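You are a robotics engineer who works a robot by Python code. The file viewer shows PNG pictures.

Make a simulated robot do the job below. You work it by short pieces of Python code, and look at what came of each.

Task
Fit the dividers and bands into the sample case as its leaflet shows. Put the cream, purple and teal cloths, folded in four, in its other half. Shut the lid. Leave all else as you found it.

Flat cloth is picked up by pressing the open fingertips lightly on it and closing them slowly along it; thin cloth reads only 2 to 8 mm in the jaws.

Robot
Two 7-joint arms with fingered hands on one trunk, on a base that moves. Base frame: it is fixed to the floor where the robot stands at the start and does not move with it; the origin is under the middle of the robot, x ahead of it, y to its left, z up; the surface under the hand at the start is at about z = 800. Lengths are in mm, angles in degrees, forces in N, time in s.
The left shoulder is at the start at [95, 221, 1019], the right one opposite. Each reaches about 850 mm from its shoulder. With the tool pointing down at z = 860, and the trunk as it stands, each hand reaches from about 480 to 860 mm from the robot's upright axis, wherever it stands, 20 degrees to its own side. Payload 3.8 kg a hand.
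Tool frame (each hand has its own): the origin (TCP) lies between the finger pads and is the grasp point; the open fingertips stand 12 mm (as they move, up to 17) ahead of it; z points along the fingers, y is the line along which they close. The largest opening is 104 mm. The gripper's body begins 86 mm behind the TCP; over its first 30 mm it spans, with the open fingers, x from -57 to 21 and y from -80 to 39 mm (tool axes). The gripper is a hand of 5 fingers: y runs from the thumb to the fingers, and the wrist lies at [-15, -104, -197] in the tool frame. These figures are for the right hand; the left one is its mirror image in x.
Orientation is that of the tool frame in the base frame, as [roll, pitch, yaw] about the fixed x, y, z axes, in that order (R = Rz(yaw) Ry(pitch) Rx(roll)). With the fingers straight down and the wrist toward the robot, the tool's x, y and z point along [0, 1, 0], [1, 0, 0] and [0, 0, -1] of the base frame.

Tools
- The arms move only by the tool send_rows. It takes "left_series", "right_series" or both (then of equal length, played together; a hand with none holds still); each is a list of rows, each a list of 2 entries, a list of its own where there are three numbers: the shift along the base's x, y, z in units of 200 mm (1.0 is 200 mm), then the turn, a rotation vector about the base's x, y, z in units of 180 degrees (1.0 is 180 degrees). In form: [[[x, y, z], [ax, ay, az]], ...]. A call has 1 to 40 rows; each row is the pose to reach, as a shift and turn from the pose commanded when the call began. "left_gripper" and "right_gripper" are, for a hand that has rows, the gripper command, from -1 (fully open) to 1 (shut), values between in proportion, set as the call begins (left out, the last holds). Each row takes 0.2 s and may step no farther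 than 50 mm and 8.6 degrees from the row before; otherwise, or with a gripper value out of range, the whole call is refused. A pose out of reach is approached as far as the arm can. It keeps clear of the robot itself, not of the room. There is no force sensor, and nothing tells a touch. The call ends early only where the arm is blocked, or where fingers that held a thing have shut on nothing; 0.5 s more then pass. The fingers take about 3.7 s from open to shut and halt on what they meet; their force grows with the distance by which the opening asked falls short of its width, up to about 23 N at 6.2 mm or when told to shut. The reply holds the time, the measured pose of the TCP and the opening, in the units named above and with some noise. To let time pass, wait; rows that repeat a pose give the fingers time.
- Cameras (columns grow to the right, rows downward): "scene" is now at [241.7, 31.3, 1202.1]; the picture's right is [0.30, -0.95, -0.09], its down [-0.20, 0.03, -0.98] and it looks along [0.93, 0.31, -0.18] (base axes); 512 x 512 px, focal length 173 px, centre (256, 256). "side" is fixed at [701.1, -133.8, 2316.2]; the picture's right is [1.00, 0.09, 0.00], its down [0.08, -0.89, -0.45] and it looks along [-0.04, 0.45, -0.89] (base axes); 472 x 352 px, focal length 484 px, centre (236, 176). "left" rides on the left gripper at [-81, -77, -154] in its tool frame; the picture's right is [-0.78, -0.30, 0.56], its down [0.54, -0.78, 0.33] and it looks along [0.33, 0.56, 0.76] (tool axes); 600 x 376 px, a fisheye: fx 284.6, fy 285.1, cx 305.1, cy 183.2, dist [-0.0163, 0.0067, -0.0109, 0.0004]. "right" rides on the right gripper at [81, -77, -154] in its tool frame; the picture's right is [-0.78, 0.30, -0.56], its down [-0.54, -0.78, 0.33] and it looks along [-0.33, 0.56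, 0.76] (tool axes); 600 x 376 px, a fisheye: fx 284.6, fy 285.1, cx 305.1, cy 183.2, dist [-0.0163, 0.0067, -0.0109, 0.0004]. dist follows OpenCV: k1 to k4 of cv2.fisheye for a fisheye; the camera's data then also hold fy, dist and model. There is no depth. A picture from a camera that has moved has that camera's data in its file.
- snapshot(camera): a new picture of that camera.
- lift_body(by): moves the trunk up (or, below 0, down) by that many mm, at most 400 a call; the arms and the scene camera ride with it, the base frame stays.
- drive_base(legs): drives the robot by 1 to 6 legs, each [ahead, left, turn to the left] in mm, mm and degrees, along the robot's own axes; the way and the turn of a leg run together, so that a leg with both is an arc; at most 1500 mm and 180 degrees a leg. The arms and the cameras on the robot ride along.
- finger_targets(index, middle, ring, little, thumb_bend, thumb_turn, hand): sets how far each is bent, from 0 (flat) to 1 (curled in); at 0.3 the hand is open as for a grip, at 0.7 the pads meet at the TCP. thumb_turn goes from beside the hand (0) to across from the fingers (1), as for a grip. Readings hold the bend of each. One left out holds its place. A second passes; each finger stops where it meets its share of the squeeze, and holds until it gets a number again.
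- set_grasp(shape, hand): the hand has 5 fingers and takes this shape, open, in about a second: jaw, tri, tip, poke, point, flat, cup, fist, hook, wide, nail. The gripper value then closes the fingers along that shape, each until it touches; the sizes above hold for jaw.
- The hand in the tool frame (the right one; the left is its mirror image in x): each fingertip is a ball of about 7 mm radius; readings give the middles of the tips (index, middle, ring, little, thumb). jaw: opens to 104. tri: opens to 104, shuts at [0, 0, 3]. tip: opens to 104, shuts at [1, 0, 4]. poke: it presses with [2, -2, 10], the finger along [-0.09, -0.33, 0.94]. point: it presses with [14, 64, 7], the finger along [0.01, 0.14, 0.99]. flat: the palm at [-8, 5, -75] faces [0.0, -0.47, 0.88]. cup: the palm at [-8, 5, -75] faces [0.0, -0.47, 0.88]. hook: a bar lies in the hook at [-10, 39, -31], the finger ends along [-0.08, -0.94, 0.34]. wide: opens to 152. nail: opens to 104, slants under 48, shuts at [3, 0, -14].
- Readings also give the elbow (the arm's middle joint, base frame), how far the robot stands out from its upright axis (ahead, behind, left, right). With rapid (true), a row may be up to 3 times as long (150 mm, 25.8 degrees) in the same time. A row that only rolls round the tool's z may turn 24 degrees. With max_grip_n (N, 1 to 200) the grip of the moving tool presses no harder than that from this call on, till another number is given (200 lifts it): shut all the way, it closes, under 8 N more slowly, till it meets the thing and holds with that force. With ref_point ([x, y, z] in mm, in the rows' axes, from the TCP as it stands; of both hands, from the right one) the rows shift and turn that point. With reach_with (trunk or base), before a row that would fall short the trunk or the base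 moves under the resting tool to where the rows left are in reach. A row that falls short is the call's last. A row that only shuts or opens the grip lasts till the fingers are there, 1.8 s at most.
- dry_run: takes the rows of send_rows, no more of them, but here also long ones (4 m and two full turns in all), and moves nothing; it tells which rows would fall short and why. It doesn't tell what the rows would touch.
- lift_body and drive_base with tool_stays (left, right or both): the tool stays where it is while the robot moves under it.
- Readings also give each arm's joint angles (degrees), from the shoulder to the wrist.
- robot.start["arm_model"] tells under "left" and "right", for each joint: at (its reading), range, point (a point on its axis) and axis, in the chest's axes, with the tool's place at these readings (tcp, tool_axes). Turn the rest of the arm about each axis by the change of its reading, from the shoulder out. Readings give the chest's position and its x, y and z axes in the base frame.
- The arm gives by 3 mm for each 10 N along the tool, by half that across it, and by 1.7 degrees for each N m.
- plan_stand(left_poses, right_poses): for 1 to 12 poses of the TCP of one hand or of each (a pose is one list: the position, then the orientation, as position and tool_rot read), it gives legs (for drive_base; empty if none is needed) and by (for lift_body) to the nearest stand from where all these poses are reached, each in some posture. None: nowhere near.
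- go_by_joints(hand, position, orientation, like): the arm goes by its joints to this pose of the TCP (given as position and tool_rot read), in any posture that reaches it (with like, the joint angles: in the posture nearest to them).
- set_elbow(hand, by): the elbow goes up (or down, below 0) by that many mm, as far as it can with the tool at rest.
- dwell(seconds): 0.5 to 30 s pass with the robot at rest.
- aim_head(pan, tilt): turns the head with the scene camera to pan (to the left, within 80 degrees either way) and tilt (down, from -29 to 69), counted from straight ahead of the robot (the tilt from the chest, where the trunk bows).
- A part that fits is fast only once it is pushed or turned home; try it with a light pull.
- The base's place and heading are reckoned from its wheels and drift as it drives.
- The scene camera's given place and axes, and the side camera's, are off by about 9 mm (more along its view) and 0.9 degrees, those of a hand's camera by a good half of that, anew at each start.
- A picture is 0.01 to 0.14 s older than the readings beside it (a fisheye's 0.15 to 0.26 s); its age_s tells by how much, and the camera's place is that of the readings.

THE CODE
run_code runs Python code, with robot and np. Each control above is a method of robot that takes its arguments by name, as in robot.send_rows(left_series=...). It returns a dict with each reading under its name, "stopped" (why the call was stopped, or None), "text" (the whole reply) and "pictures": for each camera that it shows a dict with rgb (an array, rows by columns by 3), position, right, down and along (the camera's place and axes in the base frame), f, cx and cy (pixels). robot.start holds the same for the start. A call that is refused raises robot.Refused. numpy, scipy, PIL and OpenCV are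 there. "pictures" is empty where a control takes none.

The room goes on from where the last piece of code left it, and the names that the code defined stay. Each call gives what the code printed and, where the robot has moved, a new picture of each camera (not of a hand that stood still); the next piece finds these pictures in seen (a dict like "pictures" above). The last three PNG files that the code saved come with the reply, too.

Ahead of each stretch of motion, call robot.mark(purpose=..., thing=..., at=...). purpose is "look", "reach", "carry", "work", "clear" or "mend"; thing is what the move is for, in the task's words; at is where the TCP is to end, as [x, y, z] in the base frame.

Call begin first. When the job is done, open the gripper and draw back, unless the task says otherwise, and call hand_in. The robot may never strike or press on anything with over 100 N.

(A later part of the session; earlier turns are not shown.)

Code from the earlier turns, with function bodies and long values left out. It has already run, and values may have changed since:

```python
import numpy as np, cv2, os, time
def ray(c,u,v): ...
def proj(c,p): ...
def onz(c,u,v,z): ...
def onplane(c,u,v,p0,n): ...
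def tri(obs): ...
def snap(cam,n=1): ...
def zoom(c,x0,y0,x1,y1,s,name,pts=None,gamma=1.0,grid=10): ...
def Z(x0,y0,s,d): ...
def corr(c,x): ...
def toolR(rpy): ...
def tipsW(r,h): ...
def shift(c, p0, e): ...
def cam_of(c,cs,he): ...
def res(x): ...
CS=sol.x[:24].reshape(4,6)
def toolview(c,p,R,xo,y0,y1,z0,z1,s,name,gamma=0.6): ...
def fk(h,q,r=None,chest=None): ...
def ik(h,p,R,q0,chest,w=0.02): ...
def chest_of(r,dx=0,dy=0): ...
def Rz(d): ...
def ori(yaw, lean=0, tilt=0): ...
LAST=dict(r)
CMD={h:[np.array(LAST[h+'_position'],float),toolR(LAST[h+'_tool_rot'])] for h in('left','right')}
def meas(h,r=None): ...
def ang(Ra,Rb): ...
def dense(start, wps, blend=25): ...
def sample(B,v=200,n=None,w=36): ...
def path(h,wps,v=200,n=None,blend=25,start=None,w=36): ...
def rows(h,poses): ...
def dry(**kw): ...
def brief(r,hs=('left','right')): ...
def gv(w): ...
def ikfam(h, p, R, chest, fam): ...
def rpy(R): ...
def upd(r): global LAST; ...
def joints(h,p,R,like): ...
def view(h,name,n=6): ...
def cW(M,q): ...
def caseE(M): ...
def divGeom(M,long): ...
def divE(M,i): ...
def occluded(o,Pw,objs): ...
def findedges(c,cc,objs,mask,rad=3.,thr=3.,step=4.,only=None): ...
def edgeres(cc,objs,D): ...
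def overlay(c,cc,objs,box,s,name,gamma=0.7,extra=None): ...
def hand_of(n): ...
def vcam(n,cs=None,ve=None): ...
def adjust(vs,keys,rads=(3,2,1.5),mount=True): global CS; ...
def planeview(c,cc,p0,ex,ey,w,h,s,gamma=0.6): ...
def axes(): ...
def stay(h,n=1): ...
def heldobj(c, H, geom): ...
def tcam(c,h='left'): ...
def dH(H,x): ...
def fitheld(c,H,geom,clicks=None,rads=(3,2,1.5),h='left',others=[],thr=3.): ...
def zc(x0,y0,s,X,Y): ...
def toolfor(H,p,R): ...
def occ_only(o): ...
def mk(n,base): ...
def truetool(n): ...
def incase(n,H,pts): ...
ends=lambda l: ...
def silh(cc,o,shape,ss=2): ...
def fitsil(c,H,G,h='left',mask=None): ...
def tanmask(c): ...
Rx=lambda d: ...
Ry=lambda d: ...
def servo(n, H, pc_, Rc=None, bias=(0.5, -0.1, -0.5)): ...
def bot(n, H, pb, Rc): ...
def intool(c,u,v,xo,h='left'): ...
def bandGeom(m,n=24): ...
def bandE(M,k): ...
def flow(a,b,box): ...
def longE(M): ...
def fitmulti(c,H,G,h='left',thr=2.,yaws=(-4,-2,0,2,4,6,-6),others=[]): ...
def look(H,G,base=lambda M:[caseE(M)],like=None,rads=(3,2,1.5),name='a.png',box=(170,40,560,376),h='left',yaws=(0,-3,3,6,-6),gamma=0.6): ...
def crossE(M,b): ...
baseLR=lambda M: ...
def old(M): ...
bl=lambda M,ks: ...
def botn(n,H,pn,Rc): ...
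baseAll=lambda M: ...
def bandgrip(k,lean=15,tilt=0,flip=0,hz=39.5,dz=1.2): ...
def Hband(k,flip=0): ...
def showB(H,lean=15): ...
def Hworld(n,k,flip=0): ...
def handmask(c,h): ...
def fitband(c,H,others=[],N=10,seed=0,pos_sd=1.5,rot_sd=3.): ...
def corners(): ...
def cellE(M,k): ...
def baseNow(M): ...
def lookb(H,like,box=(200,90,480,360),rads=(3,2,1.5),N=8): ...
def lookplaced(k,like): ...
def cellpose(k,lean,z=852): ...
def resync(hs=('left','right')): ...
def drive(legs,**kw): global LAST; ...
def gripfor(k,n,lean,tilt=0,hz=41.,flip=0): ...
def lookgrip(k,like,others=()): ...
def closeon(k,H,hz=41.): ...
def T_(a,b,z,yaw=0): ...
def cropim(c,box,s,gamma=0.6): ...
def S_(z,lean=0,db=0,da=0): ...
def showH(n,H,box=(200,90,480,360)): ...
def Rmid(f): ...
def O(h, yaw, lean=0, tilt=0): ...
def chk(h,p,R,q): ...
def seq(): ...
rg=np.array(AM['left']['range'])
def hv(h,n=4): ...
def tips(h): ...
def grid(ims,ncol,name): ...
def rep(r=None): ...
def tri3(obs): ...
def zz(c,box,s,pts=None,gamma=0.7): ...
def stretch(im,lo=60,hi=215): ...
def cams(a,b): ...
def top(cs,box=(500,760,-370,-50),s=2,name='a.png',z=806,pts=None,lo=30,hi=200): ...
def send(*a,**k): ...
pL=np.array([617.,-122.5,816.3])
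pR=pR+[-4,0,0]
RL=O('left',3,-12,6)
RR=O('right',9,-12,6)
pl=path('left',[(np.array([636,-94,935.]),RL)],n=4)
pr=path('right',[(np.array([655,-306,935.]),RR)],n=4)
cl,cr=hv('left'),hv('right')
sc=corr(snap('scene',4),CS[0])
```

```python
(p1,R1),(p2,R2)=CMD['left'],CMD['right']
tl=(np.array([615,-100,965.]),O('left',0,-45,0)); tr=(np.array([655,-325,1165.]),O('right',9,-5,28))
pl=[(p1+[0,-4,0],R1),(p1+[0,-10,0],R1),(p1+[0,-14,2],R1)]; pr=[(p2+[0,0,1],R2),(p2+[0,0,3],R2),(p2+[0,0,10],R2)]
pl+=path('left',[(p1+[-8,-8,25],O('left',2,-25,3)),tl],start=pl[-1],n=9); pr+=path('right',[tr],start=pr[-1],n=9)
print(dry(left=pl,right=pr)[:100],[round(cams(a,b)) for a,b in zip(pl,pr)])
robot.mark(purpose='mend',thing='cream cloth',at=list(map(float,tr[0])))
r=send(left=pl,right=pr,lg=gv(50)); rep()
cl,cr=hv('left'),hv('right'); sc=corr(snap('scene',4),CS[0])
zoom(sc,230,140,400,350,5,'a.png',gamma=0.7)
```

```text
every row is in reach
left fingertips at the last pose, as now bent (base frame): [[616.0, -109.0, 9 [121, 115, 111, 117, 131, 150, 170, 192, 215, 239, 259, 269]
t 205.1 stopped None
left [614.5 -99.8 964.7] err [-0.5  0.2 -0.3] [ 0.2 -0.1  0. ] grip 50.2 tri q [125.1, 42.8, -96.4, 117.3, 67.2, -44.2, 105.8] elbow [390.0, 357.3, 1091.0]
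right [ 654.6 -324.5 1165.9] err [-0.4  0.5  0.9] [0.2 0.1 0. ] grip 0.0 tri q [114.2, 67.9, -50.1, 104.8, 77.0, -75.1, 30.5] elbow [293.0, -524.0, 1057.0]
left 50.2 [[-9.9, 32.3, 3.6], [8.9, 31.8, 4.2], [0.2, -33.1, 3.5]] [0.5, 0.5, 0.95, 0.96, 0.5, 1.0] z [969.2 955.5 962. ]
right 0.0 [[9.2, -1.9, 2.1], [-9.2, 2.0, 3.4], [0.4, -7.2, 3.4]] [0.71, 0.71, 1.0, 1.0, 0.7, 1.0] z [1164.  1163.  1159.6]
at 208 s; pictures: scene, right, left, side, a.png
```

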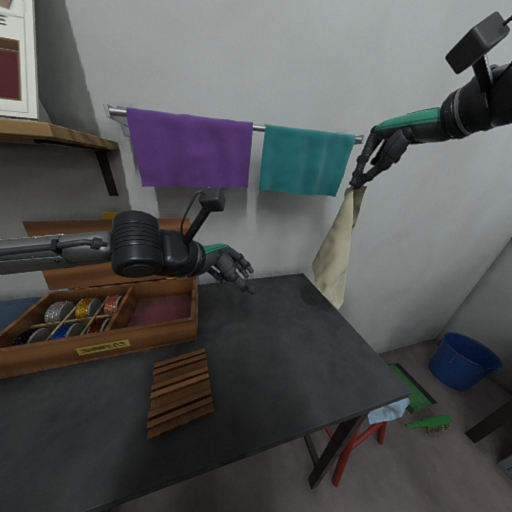

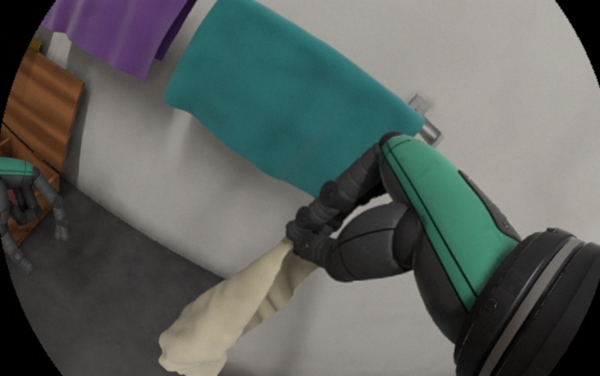

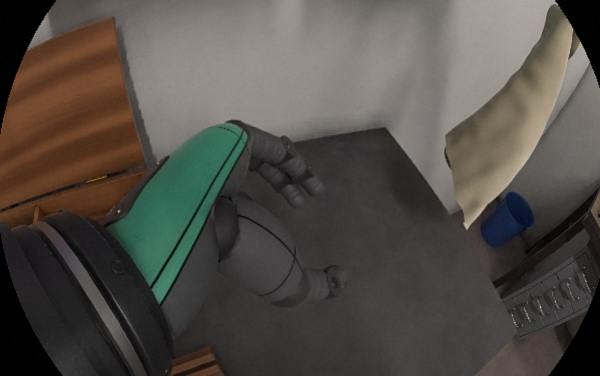

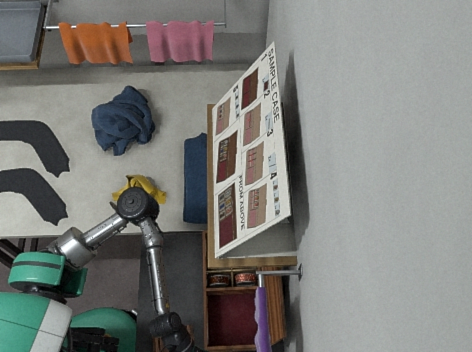

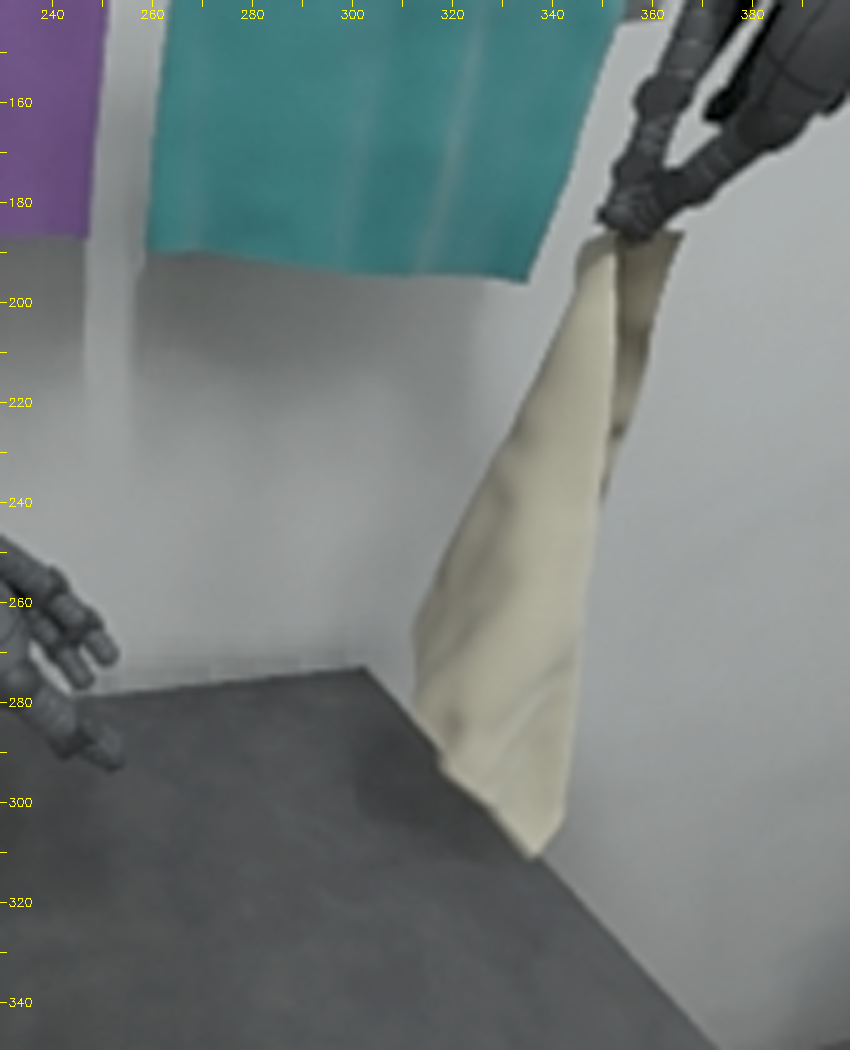

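```python
cl,cr=hv('left'),hv('right'); sc=corr(snap('scene',4),CS[0])
grid([stretch(zz(cl,(420,0,600,250),4,gamma=1),25,200),stretch(zz(cr,(140,220,330,376),4,gamma=1),25,200)],2,'a.png')
zoom(sc,290,170,380,320,7,'b.png',gamma=0.8)
print(cl['position'],cr['position'])
```

```text
[ 537.6  -42.8 1126.8] [ 501.6 -274.5 1273.1]
at 209 s; pictures: a.png, b.png
```

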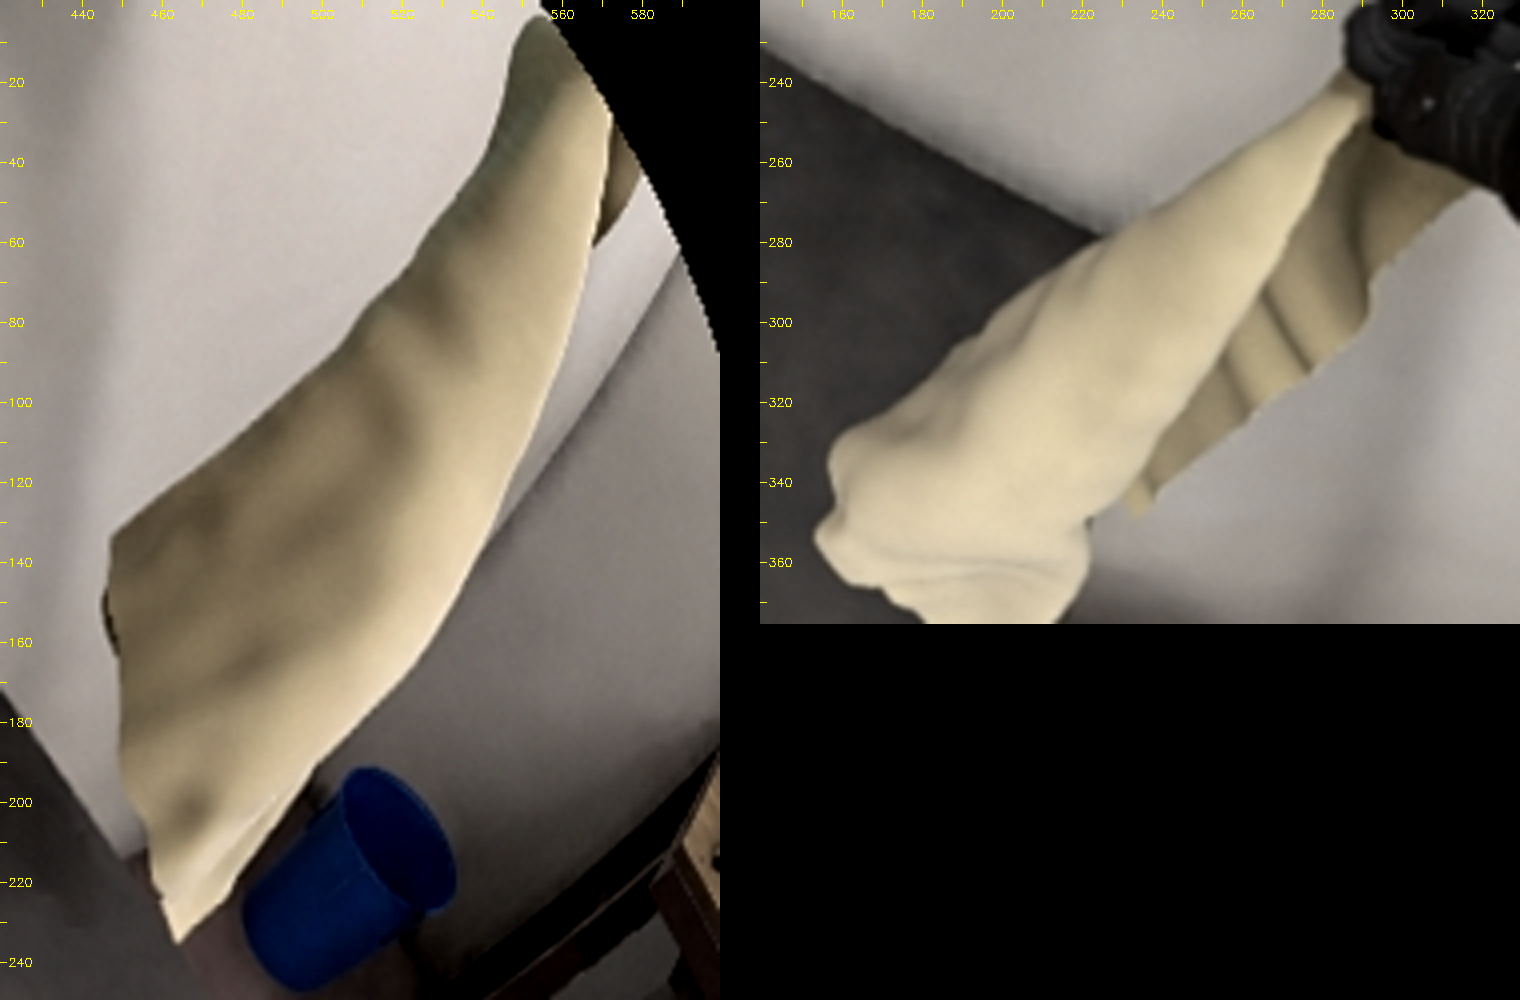

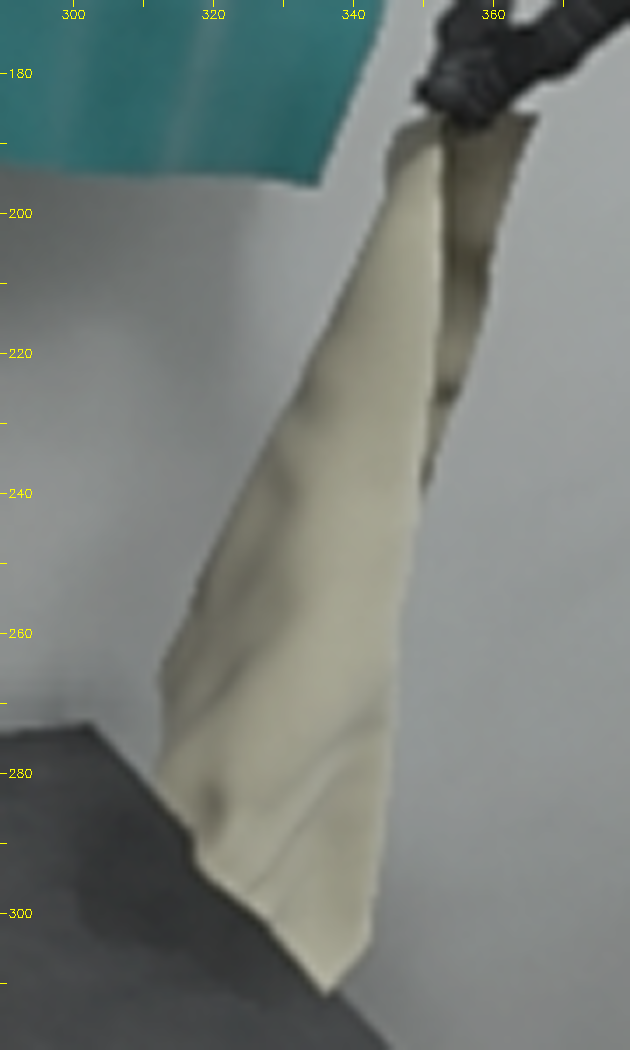

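```python
print('bottom',tri3([(sc,336,311.5),(cl,464,235)]))
print('left ext',tri3([(sc,312.5,266),(cl,447,133),(cr,158,331)]))
print('2',tri3([(sc,317.5,292.5),(cl,450,196)]), tri3([(sc,312.5,280),(cl,449,165),(cr,153.5,354)]))
print('A',tri3([(sc,366.3,186),(cr,320,266)]))
for z in (900,930,960,990,1020): 
    P=onz(cr,235,348,z); print('B?',P,proj(sc,P),proj(cl,P))
print('edge',tri3([(sc,353,226),(cr,277,313)]))
grid([stretch(zz(cl,(435,115,485,185),12,gamma=1),25,200),stretch(zz(cr,(145,300,245,376),8,gamma=1),25,200)],2,'a.png')
```

```text
bottom (array([ 607.7, -335.9,  853. ]), [0.8, 1.6])
left ext (array([ 649.4, -262.8,  971.6]), [1.2, 29.7, 22.6])
2 (array([ 647.1, -297.5,  893.1]), [2.9, 6.4]) (array([ 632.2, -268.5,  942.2]), [3.0, 27.0, 22.8])
A (array([ 644.5, -342.1, 1155.6]), [0.8, 2.3])
B? [ 687.6 -375.3  900. ] [337.9 278.2] [469.7 165.9]
B? [ 672.7 -367.2  930. ] [341.  272.4] [483.3 160.4]
B? [ 657.7 -359.1  960. ] [344.5 265.9] [498.8 154.2]
B? [ 642.8 -351.   990. ] [348.4 258.5] [516.2 146.9]
B? [ 627.8 -342.9 1020. ] [352.9 250.1] [535.8 138.6]
edge (array([ 660.9, -355. , 1065.9]), [1.5, 3.4])
at 209 s; pictures: a.png
```

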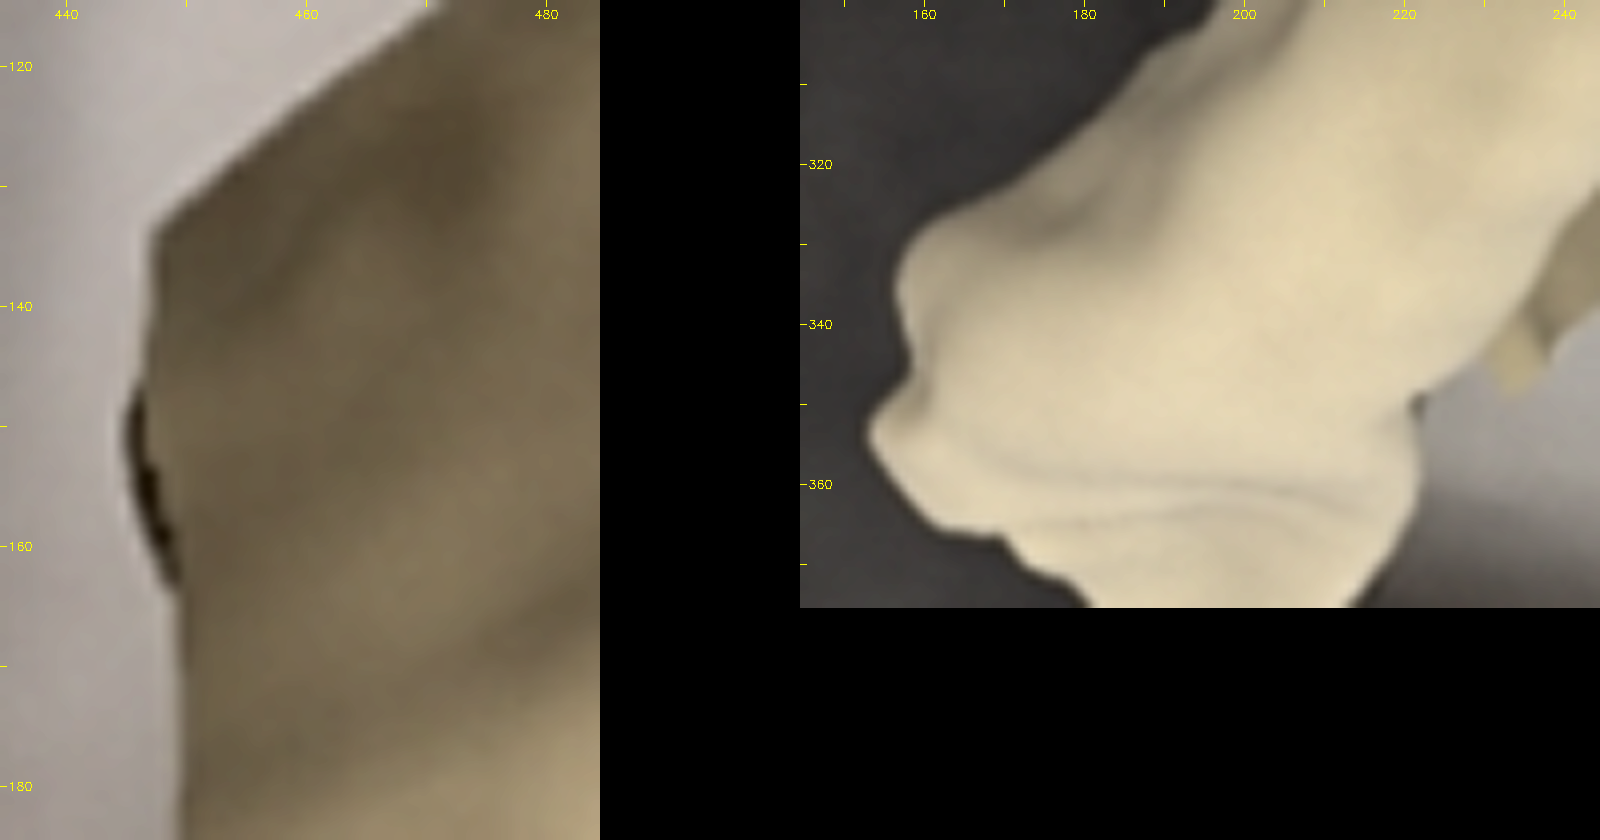

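```python
pin=tips('right')[[1,4]].mean(0)+meas('right')[1][:,2]*5; print(pin)
d=ray(cl,447,133.3); d/=np.linalg.norm(d)
for t in range(300,440,15):
    P=cl['position']+t*d; print(t,P,round(np.linalg.norm(P-pin)),proj(sc,P),proj(cr,P))
print('D-C edge pts')
for uv in[(448.5,165),(450,196),(456,205),(459,222)]:
    d=ray(cl,*uv); d/=np.linalg.norm(d)
    print(uv,[ (np.round(cl['position']+t*d).tolist(),np.round(proj(sc,cl['position']+t*d)).tolist()) for t in(330,360,390)])
```

```text
[ 656.8 -327.8 1156.9]
300 [ 679.1 -261.9  978.5] 192 [307.5 256.9] [174.3 287.6]
315 [ 686.2 -272.8  971.1] 196 [309.8 258. ] [183.2 291.2]
330 [ 693.2 -283.8  963.6] 202 [312.  259.1] [191.7 294.5]
345 [ 700.3 -294.7  956.2] 208 [314.1 260.2] [199.7 297.6]
360 [ 707.4 -305.7  948.8] 215 [316.1 261.2] [207.3 300.5]
375 [ 714.4 -316.6  941.4] 223 [318.  262.2] [214.6 303.1]
390 [ 721.5 -327.6  934. ] 232 [319.9 263.1] [221.4 305.5]
405 [ 728.6 -338.5  926.6] 242 [321.6 264. ] [227.9 307.7]
420 [ 735.7 -349.5  919.2] 251 [323.3 264.8] [234.1 309.7]
435 [ 742.7 -360.4  911.7] 262 [324.9 265.6] [239.9 311.6]
D-C edge pts
(448.5, 165) [([667.0, -282.0, 940.0], [314.0, 272.0]), ([679.0, -304.0, 923.0], [318.0, 274.0]), ([691.0, -326.0, 906.0], [322.0, 277.0])]
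(450, 196) [([639.0, -279.0, 920.0], [316.0, 284.0]), ([649.0, -300.0, 901.0], [320.0, 287.0]), ([658.0, -322.0, 882.0], [325.0, 290.0])]
(456, 205) [([628.0, -282.0, 918.0], [319.0, 287.0]), ([636.0, -304.0, 899.0], [324.0, 291.0]), ([644.0, -325.0, 880.0], [328.0, 294.0])]
(459, 222) [([610.0, -281.0, 910.0], [321.0, 294.0]), ([617.0, -302.0, 890.0], [326.0, 298.0]), ([623.0, -324.0, 870.0], [331.0, 302.0])]
at 209 s; pictures: none, as the robot has not moved
```

```python
p2,R2=CMD['right']
tr=(np.array([650,-325,1185.]),O('right',105,0,20))
pr=path('right',[tr],w=38)
print(len(pr),dry(right=pr)[:100])
r=send(right=pr)
```

```text
15 right hand would fall short: row 13, 14, 15 (row 13: joint 6 at its end (1 is at the shoulder); shor
t 212.3 stopped None
right [ 650.6 -325.9 1181.6] err [ 0.6 -0.9 -3.4] [  1.9  -0.1 -18.2] grip 0.0 tri q [136.2, 31.2, -75.8, 17.7, 136.8, -116.4, -66.7] elbow [392.1, -389.0, 1159.2]
at 212 s; pictures: scene, right, side
```

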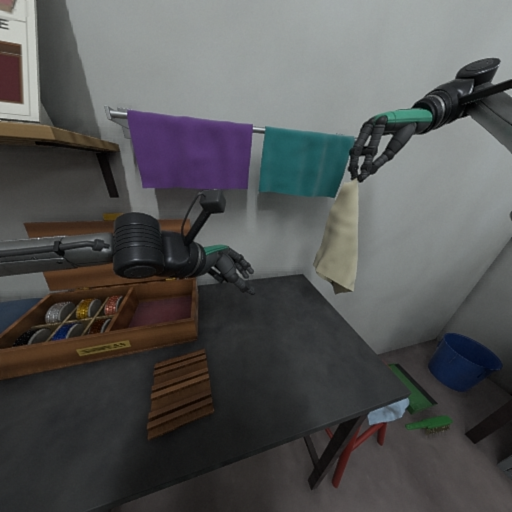

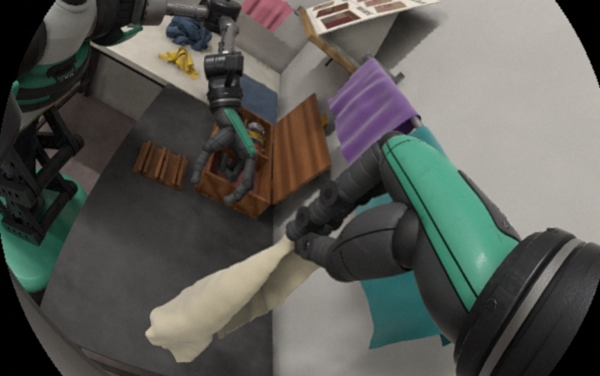

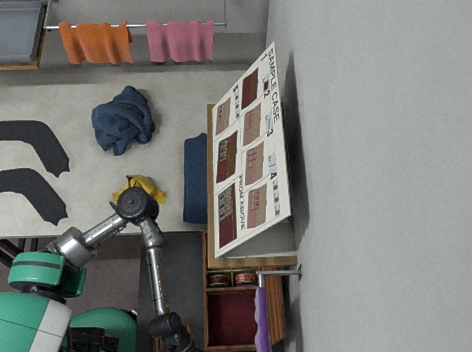

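```python
cl,cr=hv('left'),hv('right'); sc=corr(snap('scene',4),CS[0])
grid([stretch(zz(cl,(400,0,600,250),3.5,gamma=1),25,200),stretch(zz(cr,(130,180,330,376),3.5,gamma=1),25,200)],2,'a.png')
zoom(sc,280,160,390,320,6,'b.png',gamma=0.8)
print(cl['position'],cr['position'])
```

```text
[ 537.8  -43.1 1127.1] [ 560.6 -452.8 1296.3]
at 215 s; pictures: a.png, b.png
```

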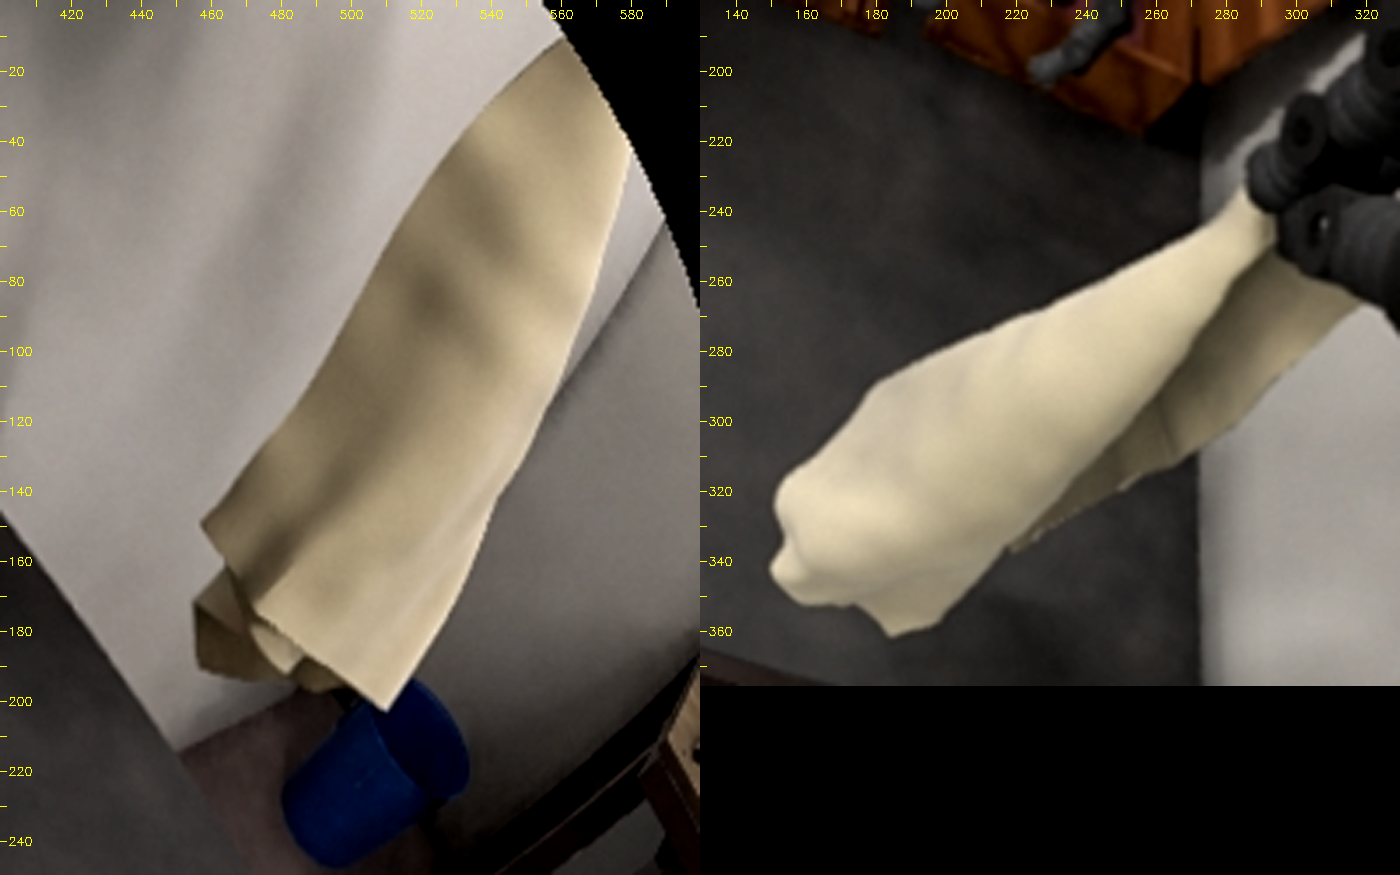

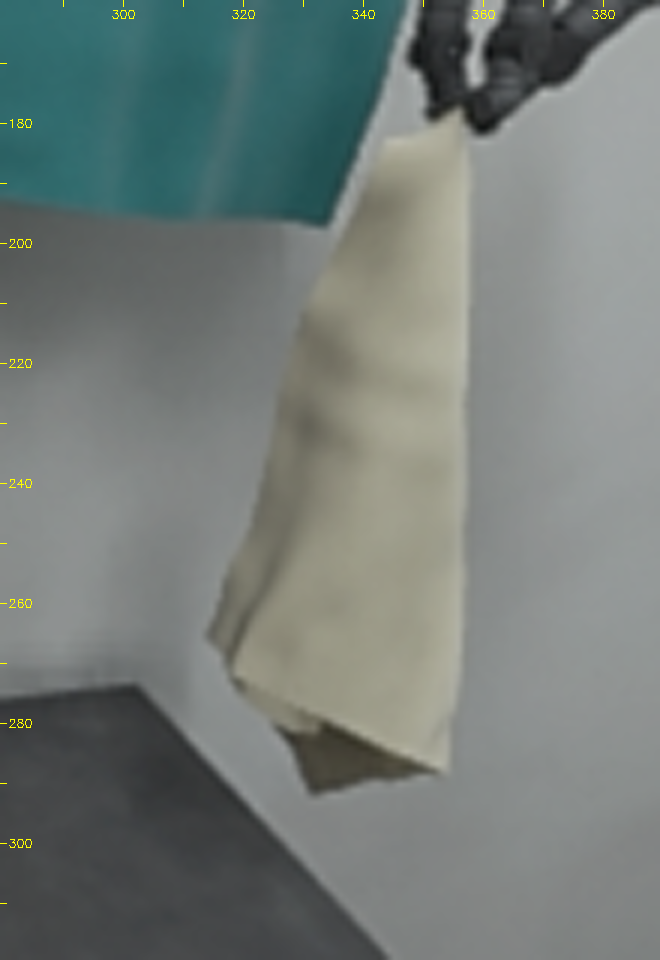

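```python
print(LAST['text'][-700:])
pin=tips('right')[[1,4]].mean(0)+meas('right')[1][:,2]*5; print(pin)
for nm,o in dict(D=[(sc,313.8,265.5),(cl,457,149.3)],P2=[(sc,318.5,272.5),(cl,473,174)],P3=[(sc,354,288),(cl,510,202.5),(cr,151,342)],P4=[(sc,331.5,292),(cl,457,190.5)],P5=[(sc,333,281),(cl,481,192)],P6=[(sc,325,280.5),(cl,455,171)]).items():
    P,e=tri3(o); print(nm,P,e,round(np.linalg.norm(P-pin)),proj(cr,P))
grid([stretch(zz(cl,(440,130,530,215),8,gamma=.8),25,220),stretch(zz(sc,(305,245,365,300),12,gamma=.8),25,220)],2,'a.png')
```

```text
-1.9, 2.1], [-8.5, 3.4, 4.5], [-25.8, -4.2, -66.2], [-36.9, -5.5, -71.4], [-1.0, -5.9, 2.3]]
right_joint angles: [136.2, 31.2, -75.8, 17.7, 136.8, -116.4, -66.7]
right_elbow: [392.1, -389.0, 1159.2]
right hand out of reach, approached as far as the arm can: row 13 (row 13: joint 6 at its end (1 is at the shoulder); short by 2.0 mm and 10.0 degrees)
right joints allow a turn about the tool's z of: [180.0, 0.0]
trunk travel left (down, up): [-118.0, 339.0]
robot x, y, heading: [71.8, -39.4, -0.2]
stands out: [640.0, 380.0, 460.0, 510.0]
chest position: [127.3, -41.1, 1035.7]
chest axes: [[0.9561, -0.0015, -0.2931], [0.0016, 1.0, 0.0001], [0.2931, -0.0005, 0.9561]]
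head pan, tilt: [-8.1, 10.0]
[ 655.5 -324.2 1173.4]
D [ 668.5 -279.5  962.6] [0.7, 1.8] 216 [214.2 292.8]
P2 [ 634.1 -275.9  963.1] [1.0, 2.3] 217 [191.9 279.7]
P3 [ 609.8 -368.   926.7] [1.1, 3.5, 2.8] 255 [148.6 340.5]
P4 [ 669.1 -354.2  869.5] [0.5, 1.0] 306 [181.2 353.2]
P5 [ 627.7 -315.3  936.1] [0.7, 1.5] 239 [173.6 309.2]
P6 [ 680.2 -331.3  903.8] [0.5, 1.1] 271 [198.6 338.7]
at 215 s; pictures: a.png
```

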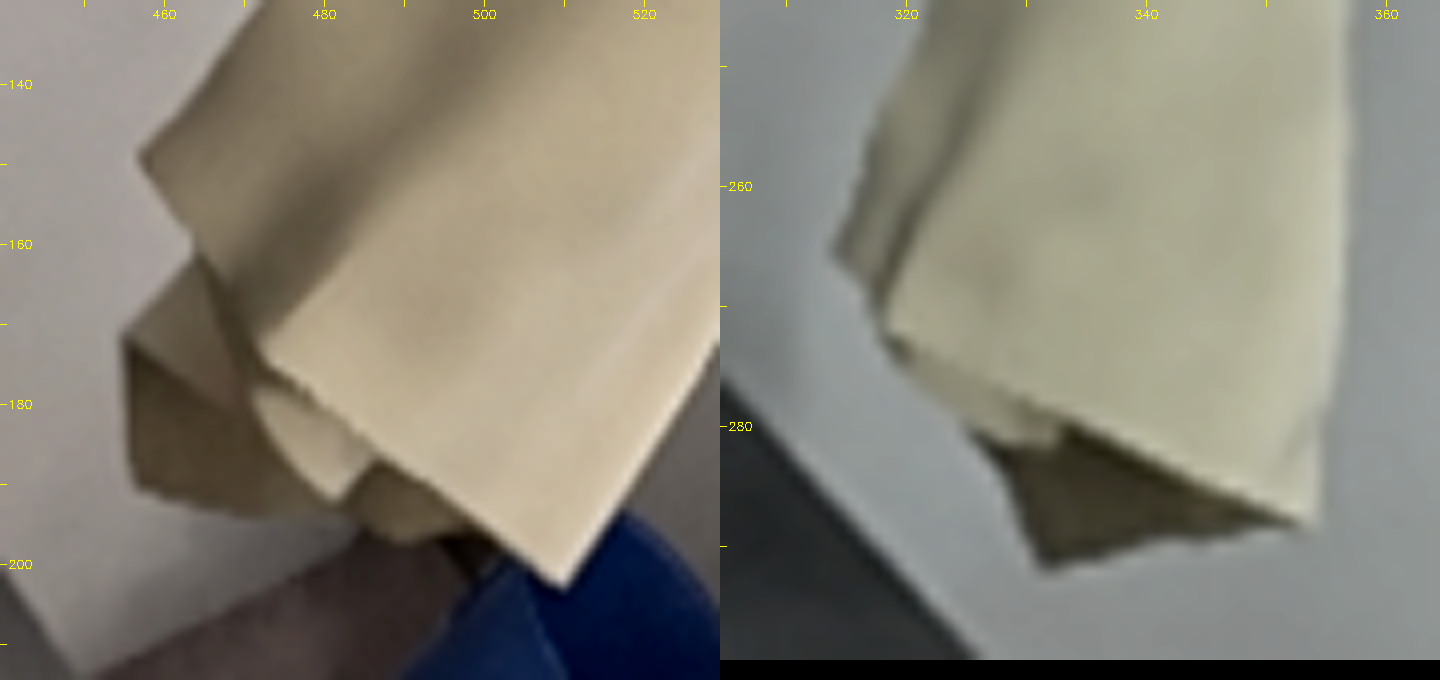

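```python
resync(('right',)); ch=chest_of(LAST)
q0=np.array(LAST['right_joint angles']); p2,R2=CMD['right']
def trace(h,ps,q):
    worst=0; mm=99; 
    for pp,RR_ in ps:
        q,e=ik(h,np.array(pp,float),RR_,q,ch); worst=max(worst,e); mm=min(mm,np.minimum(q-rg[:,0],rg[:,1]-q).min())
    return q,worst,mm
for yaw in(150,175):
  for lean,tilt in[(0,-50),(20,-45),(0,-65),(30,-30),(-20,-60)]:
    tr=(np.array([640,-300,1140.]),O('right',yaw,lean,tilt))
    ps=path('right',[tr],w=38); q,w_,mm=trace('right',ps[1:],q0)
    print(yaw,lean,tilt,len(ps),np.round(q),round(w_,1),round(mm),'wrist',np.round(tr[0]+tr[1]@[-15,-104,-197]),'cam',np.round(tr[0]+tr[1]@[81,-77,-154]),dry(right=ps)[:60].replace('\n',' '))
```

```text
150 0 -50 15 [ 156.   38. -106.   77.  111. -108. -114.] 7.2 0 wrist [ 575. -245. 1346.] cam [ 540. -336. 1298.] right hand would fall short: row 3, 4, 5, 6 (row 3: joint 5,
150 20 -45 13 [ 147.   50.  -90.   82.  113. -101. -110.] 0.0 0 wrist [ 554. -318. 1345.] cam [ 527. -387. 1266.] every row is in reach right fingertips at the last pose, as 
150 0 -65 16 [ 153.   44. -100.   93.   96. -105. -106.] 2.3 0 wrist [ 531. -220. 1318.] cam [ 507. -317. 1275.] every row is in reach right fingertips at the last pose, as 
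150 30 -30 12 [ 143.   51.  -88.   71.  127. -102. -117.] 0.0 0 wrist [ 584. -381. 1340.] cam [ 553. -430. 1248.] every row is in reach right fingertips at the last pose, as 
150 -20 -60 17 [ 160.   29. -117.   81.  104. -111. -118.] 19.0 0 wrist [ 577. -173. 1312.] cam [ 544. -276. 1303.] right hand would fall short: row 2, 3, 4, 5, 6, 7, 8, 9, 10,
175 0 -50 17 [ 154.   45. -101.   82.  111. -107. -138.] 10.9 0 wrist [ 558. -278. 1346.] cam [ 565. -375. 1298.] right hand would fall short: row 2, 3, 4, 5, 6, 7, 8 (row 2:
175 20 -45 15 [ 147.   50.  -92.   76.  121. -105. -138.] 1.8 0 wrist [ 569. -353. 1345.] cam [ 574. -427. 1266.] every row is in reach right fingertips at the last pose, as 
175 0 -65 18 [ 148.   54.  -90.   98.   97. -101. -131.] 2.9 0 wrist [ 507. -273. 1318.] cam [ 526. -371. 1275.] every row is in reach right fingertips at the last pose, as 
175 30 -30 14 [ 145.   44.  -97.   57.  137. -113. -146.] 5.2 0 wrist [ 623. -397. 1340.] cam [ 616. -455. 1248.] right hand would fall short: row 4, 5, 6, 7 (row 4: joint 5,
175 -20 -60 19 [ 157.   43. -105.   94.   96. -108. -137.] 17.4 0 wrist [ 529. -211. 1312.] cam [ 543. -319. 1303.] right hand would fall short: row 2, 3, 4, 5, 6, 7, 8, 9, 10,
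at 215 s; pictures: scene, side
```

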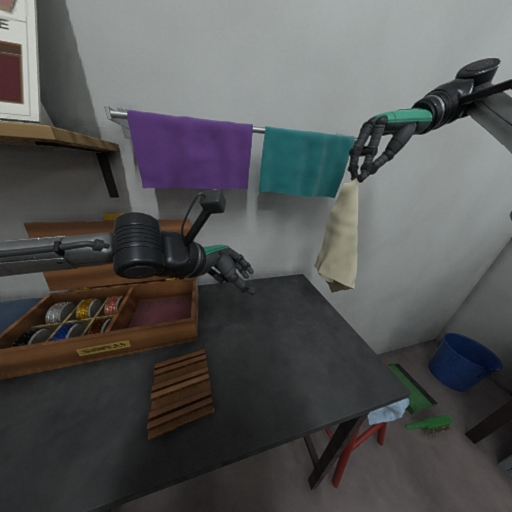

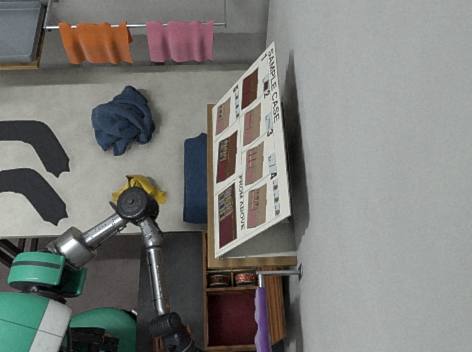

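```python
tr=(np.array([660,-305,1150.]),O('right',167,20,-47))
pr=path('right',[tr],w=38)
tl=(np.array([618,-175,958.]),O('left',0,-60,0))
pl=path('left',[tl],n=len(pr))
t=dry(left=pl,right=pr); print(t[:200])
if t.startswith('every'):
    robot.mark(purpose='mend',thing='cream cloth',at=list(map(float,tl[0])))
    r=send(left=pl,right=pr,lg=gv(56))
```

```text
every row is in reach
left fingertips at the last pose, as now bent (base frame): [[649.0, -183.0, 964.0], [649.0, -174.0, 948.0], [610.0, -115.0, 964.0], [609.0, -103.0, 958.0], [584.0, -178.0, 957.0
t 218.6 stopped None
left [ 617.7 -175.1  958. ] err [-0.3 -0.1  0. ] [0.2 0.2 0.1] grip 55.6 tri q [112.6, 34.3, -92.1, 113.6, 44.7, -37.3, 127.6] elbow [423.2, 320.1, 1048.0]
right [ 660.2 -304.9 1149.7] err [ 0.2  0.1 -0.3] [ 0.1 -0.   0.1] grip 0.0 tri q [155.0, 47.2, -104.5, 73.5, 123.8, -98.1, -133.8] elbow [316.8, -456.9, 1182.1]
at 219 s; pictures: scene, right, left, side
```

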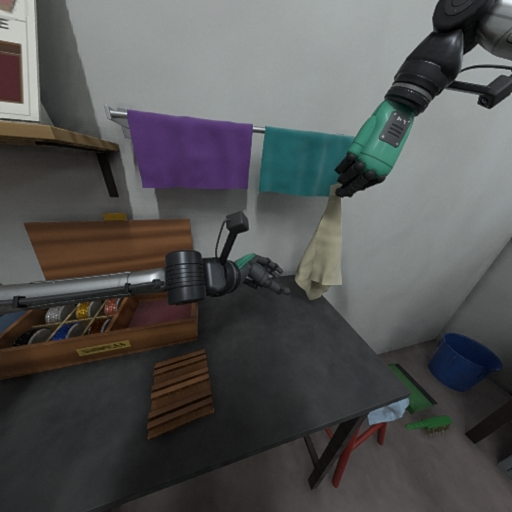

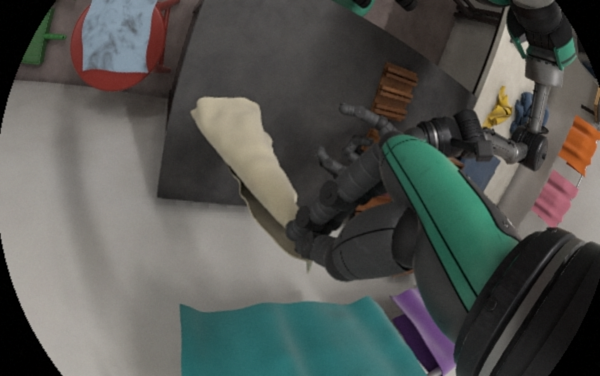

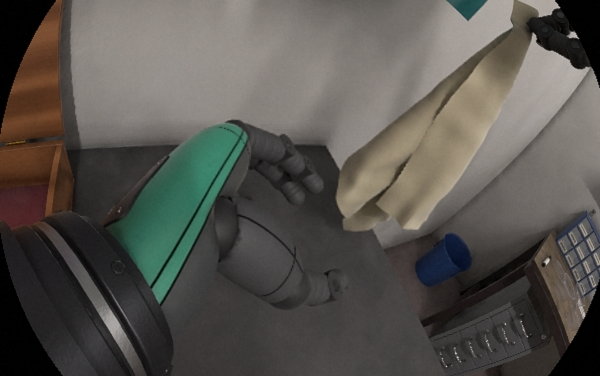

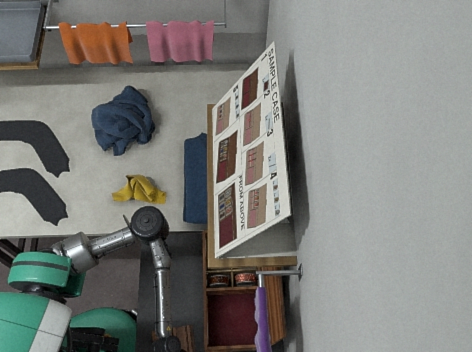

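```python
cl,cr=hv('left'),hv('right'); sc=corr(snap('scene',4),CS[0])
grid([stretch(zz(cl,(320,0,600,300),2.8,gamma=.9),25,200),stretch(zz(sc,(270,170,390,320),5.5,gamma=.9),25,200)],2,'a.png')
print(cl['position'],cr['position'])
```

```text
[ 541.1  -78.2 1100.1] [ 572.6 -421.8 1276.9]
at 219 s; pictures: a.png
```

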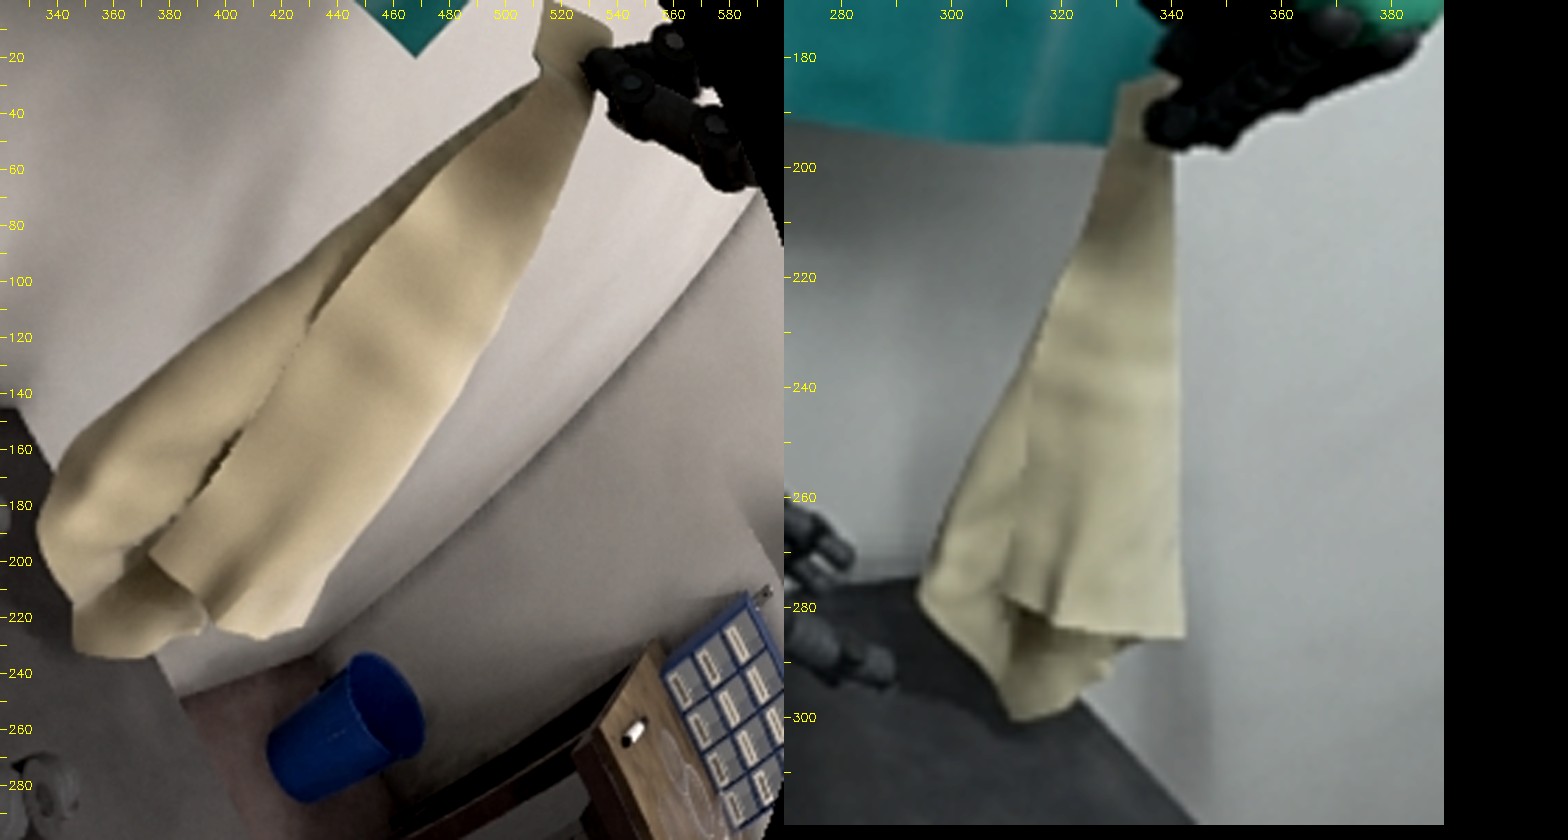

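```python
import time
time.sleep(2.5)
cl,cr=hv('left'),hv('right'); sc=corr(snap('scene',6),CS[0])
grid([stretch(zz(cl,(320,120,450,250),6,gamma=.9),25,200),stretch(zz(sc,(285,240,355,310),10,gamma=.9),25,200),stretch(zz(cr,(170,80,320,270),4,gamma=.9),25,200)],2,'a.png')
```

```text
at 219 s; pictures: a.png
```

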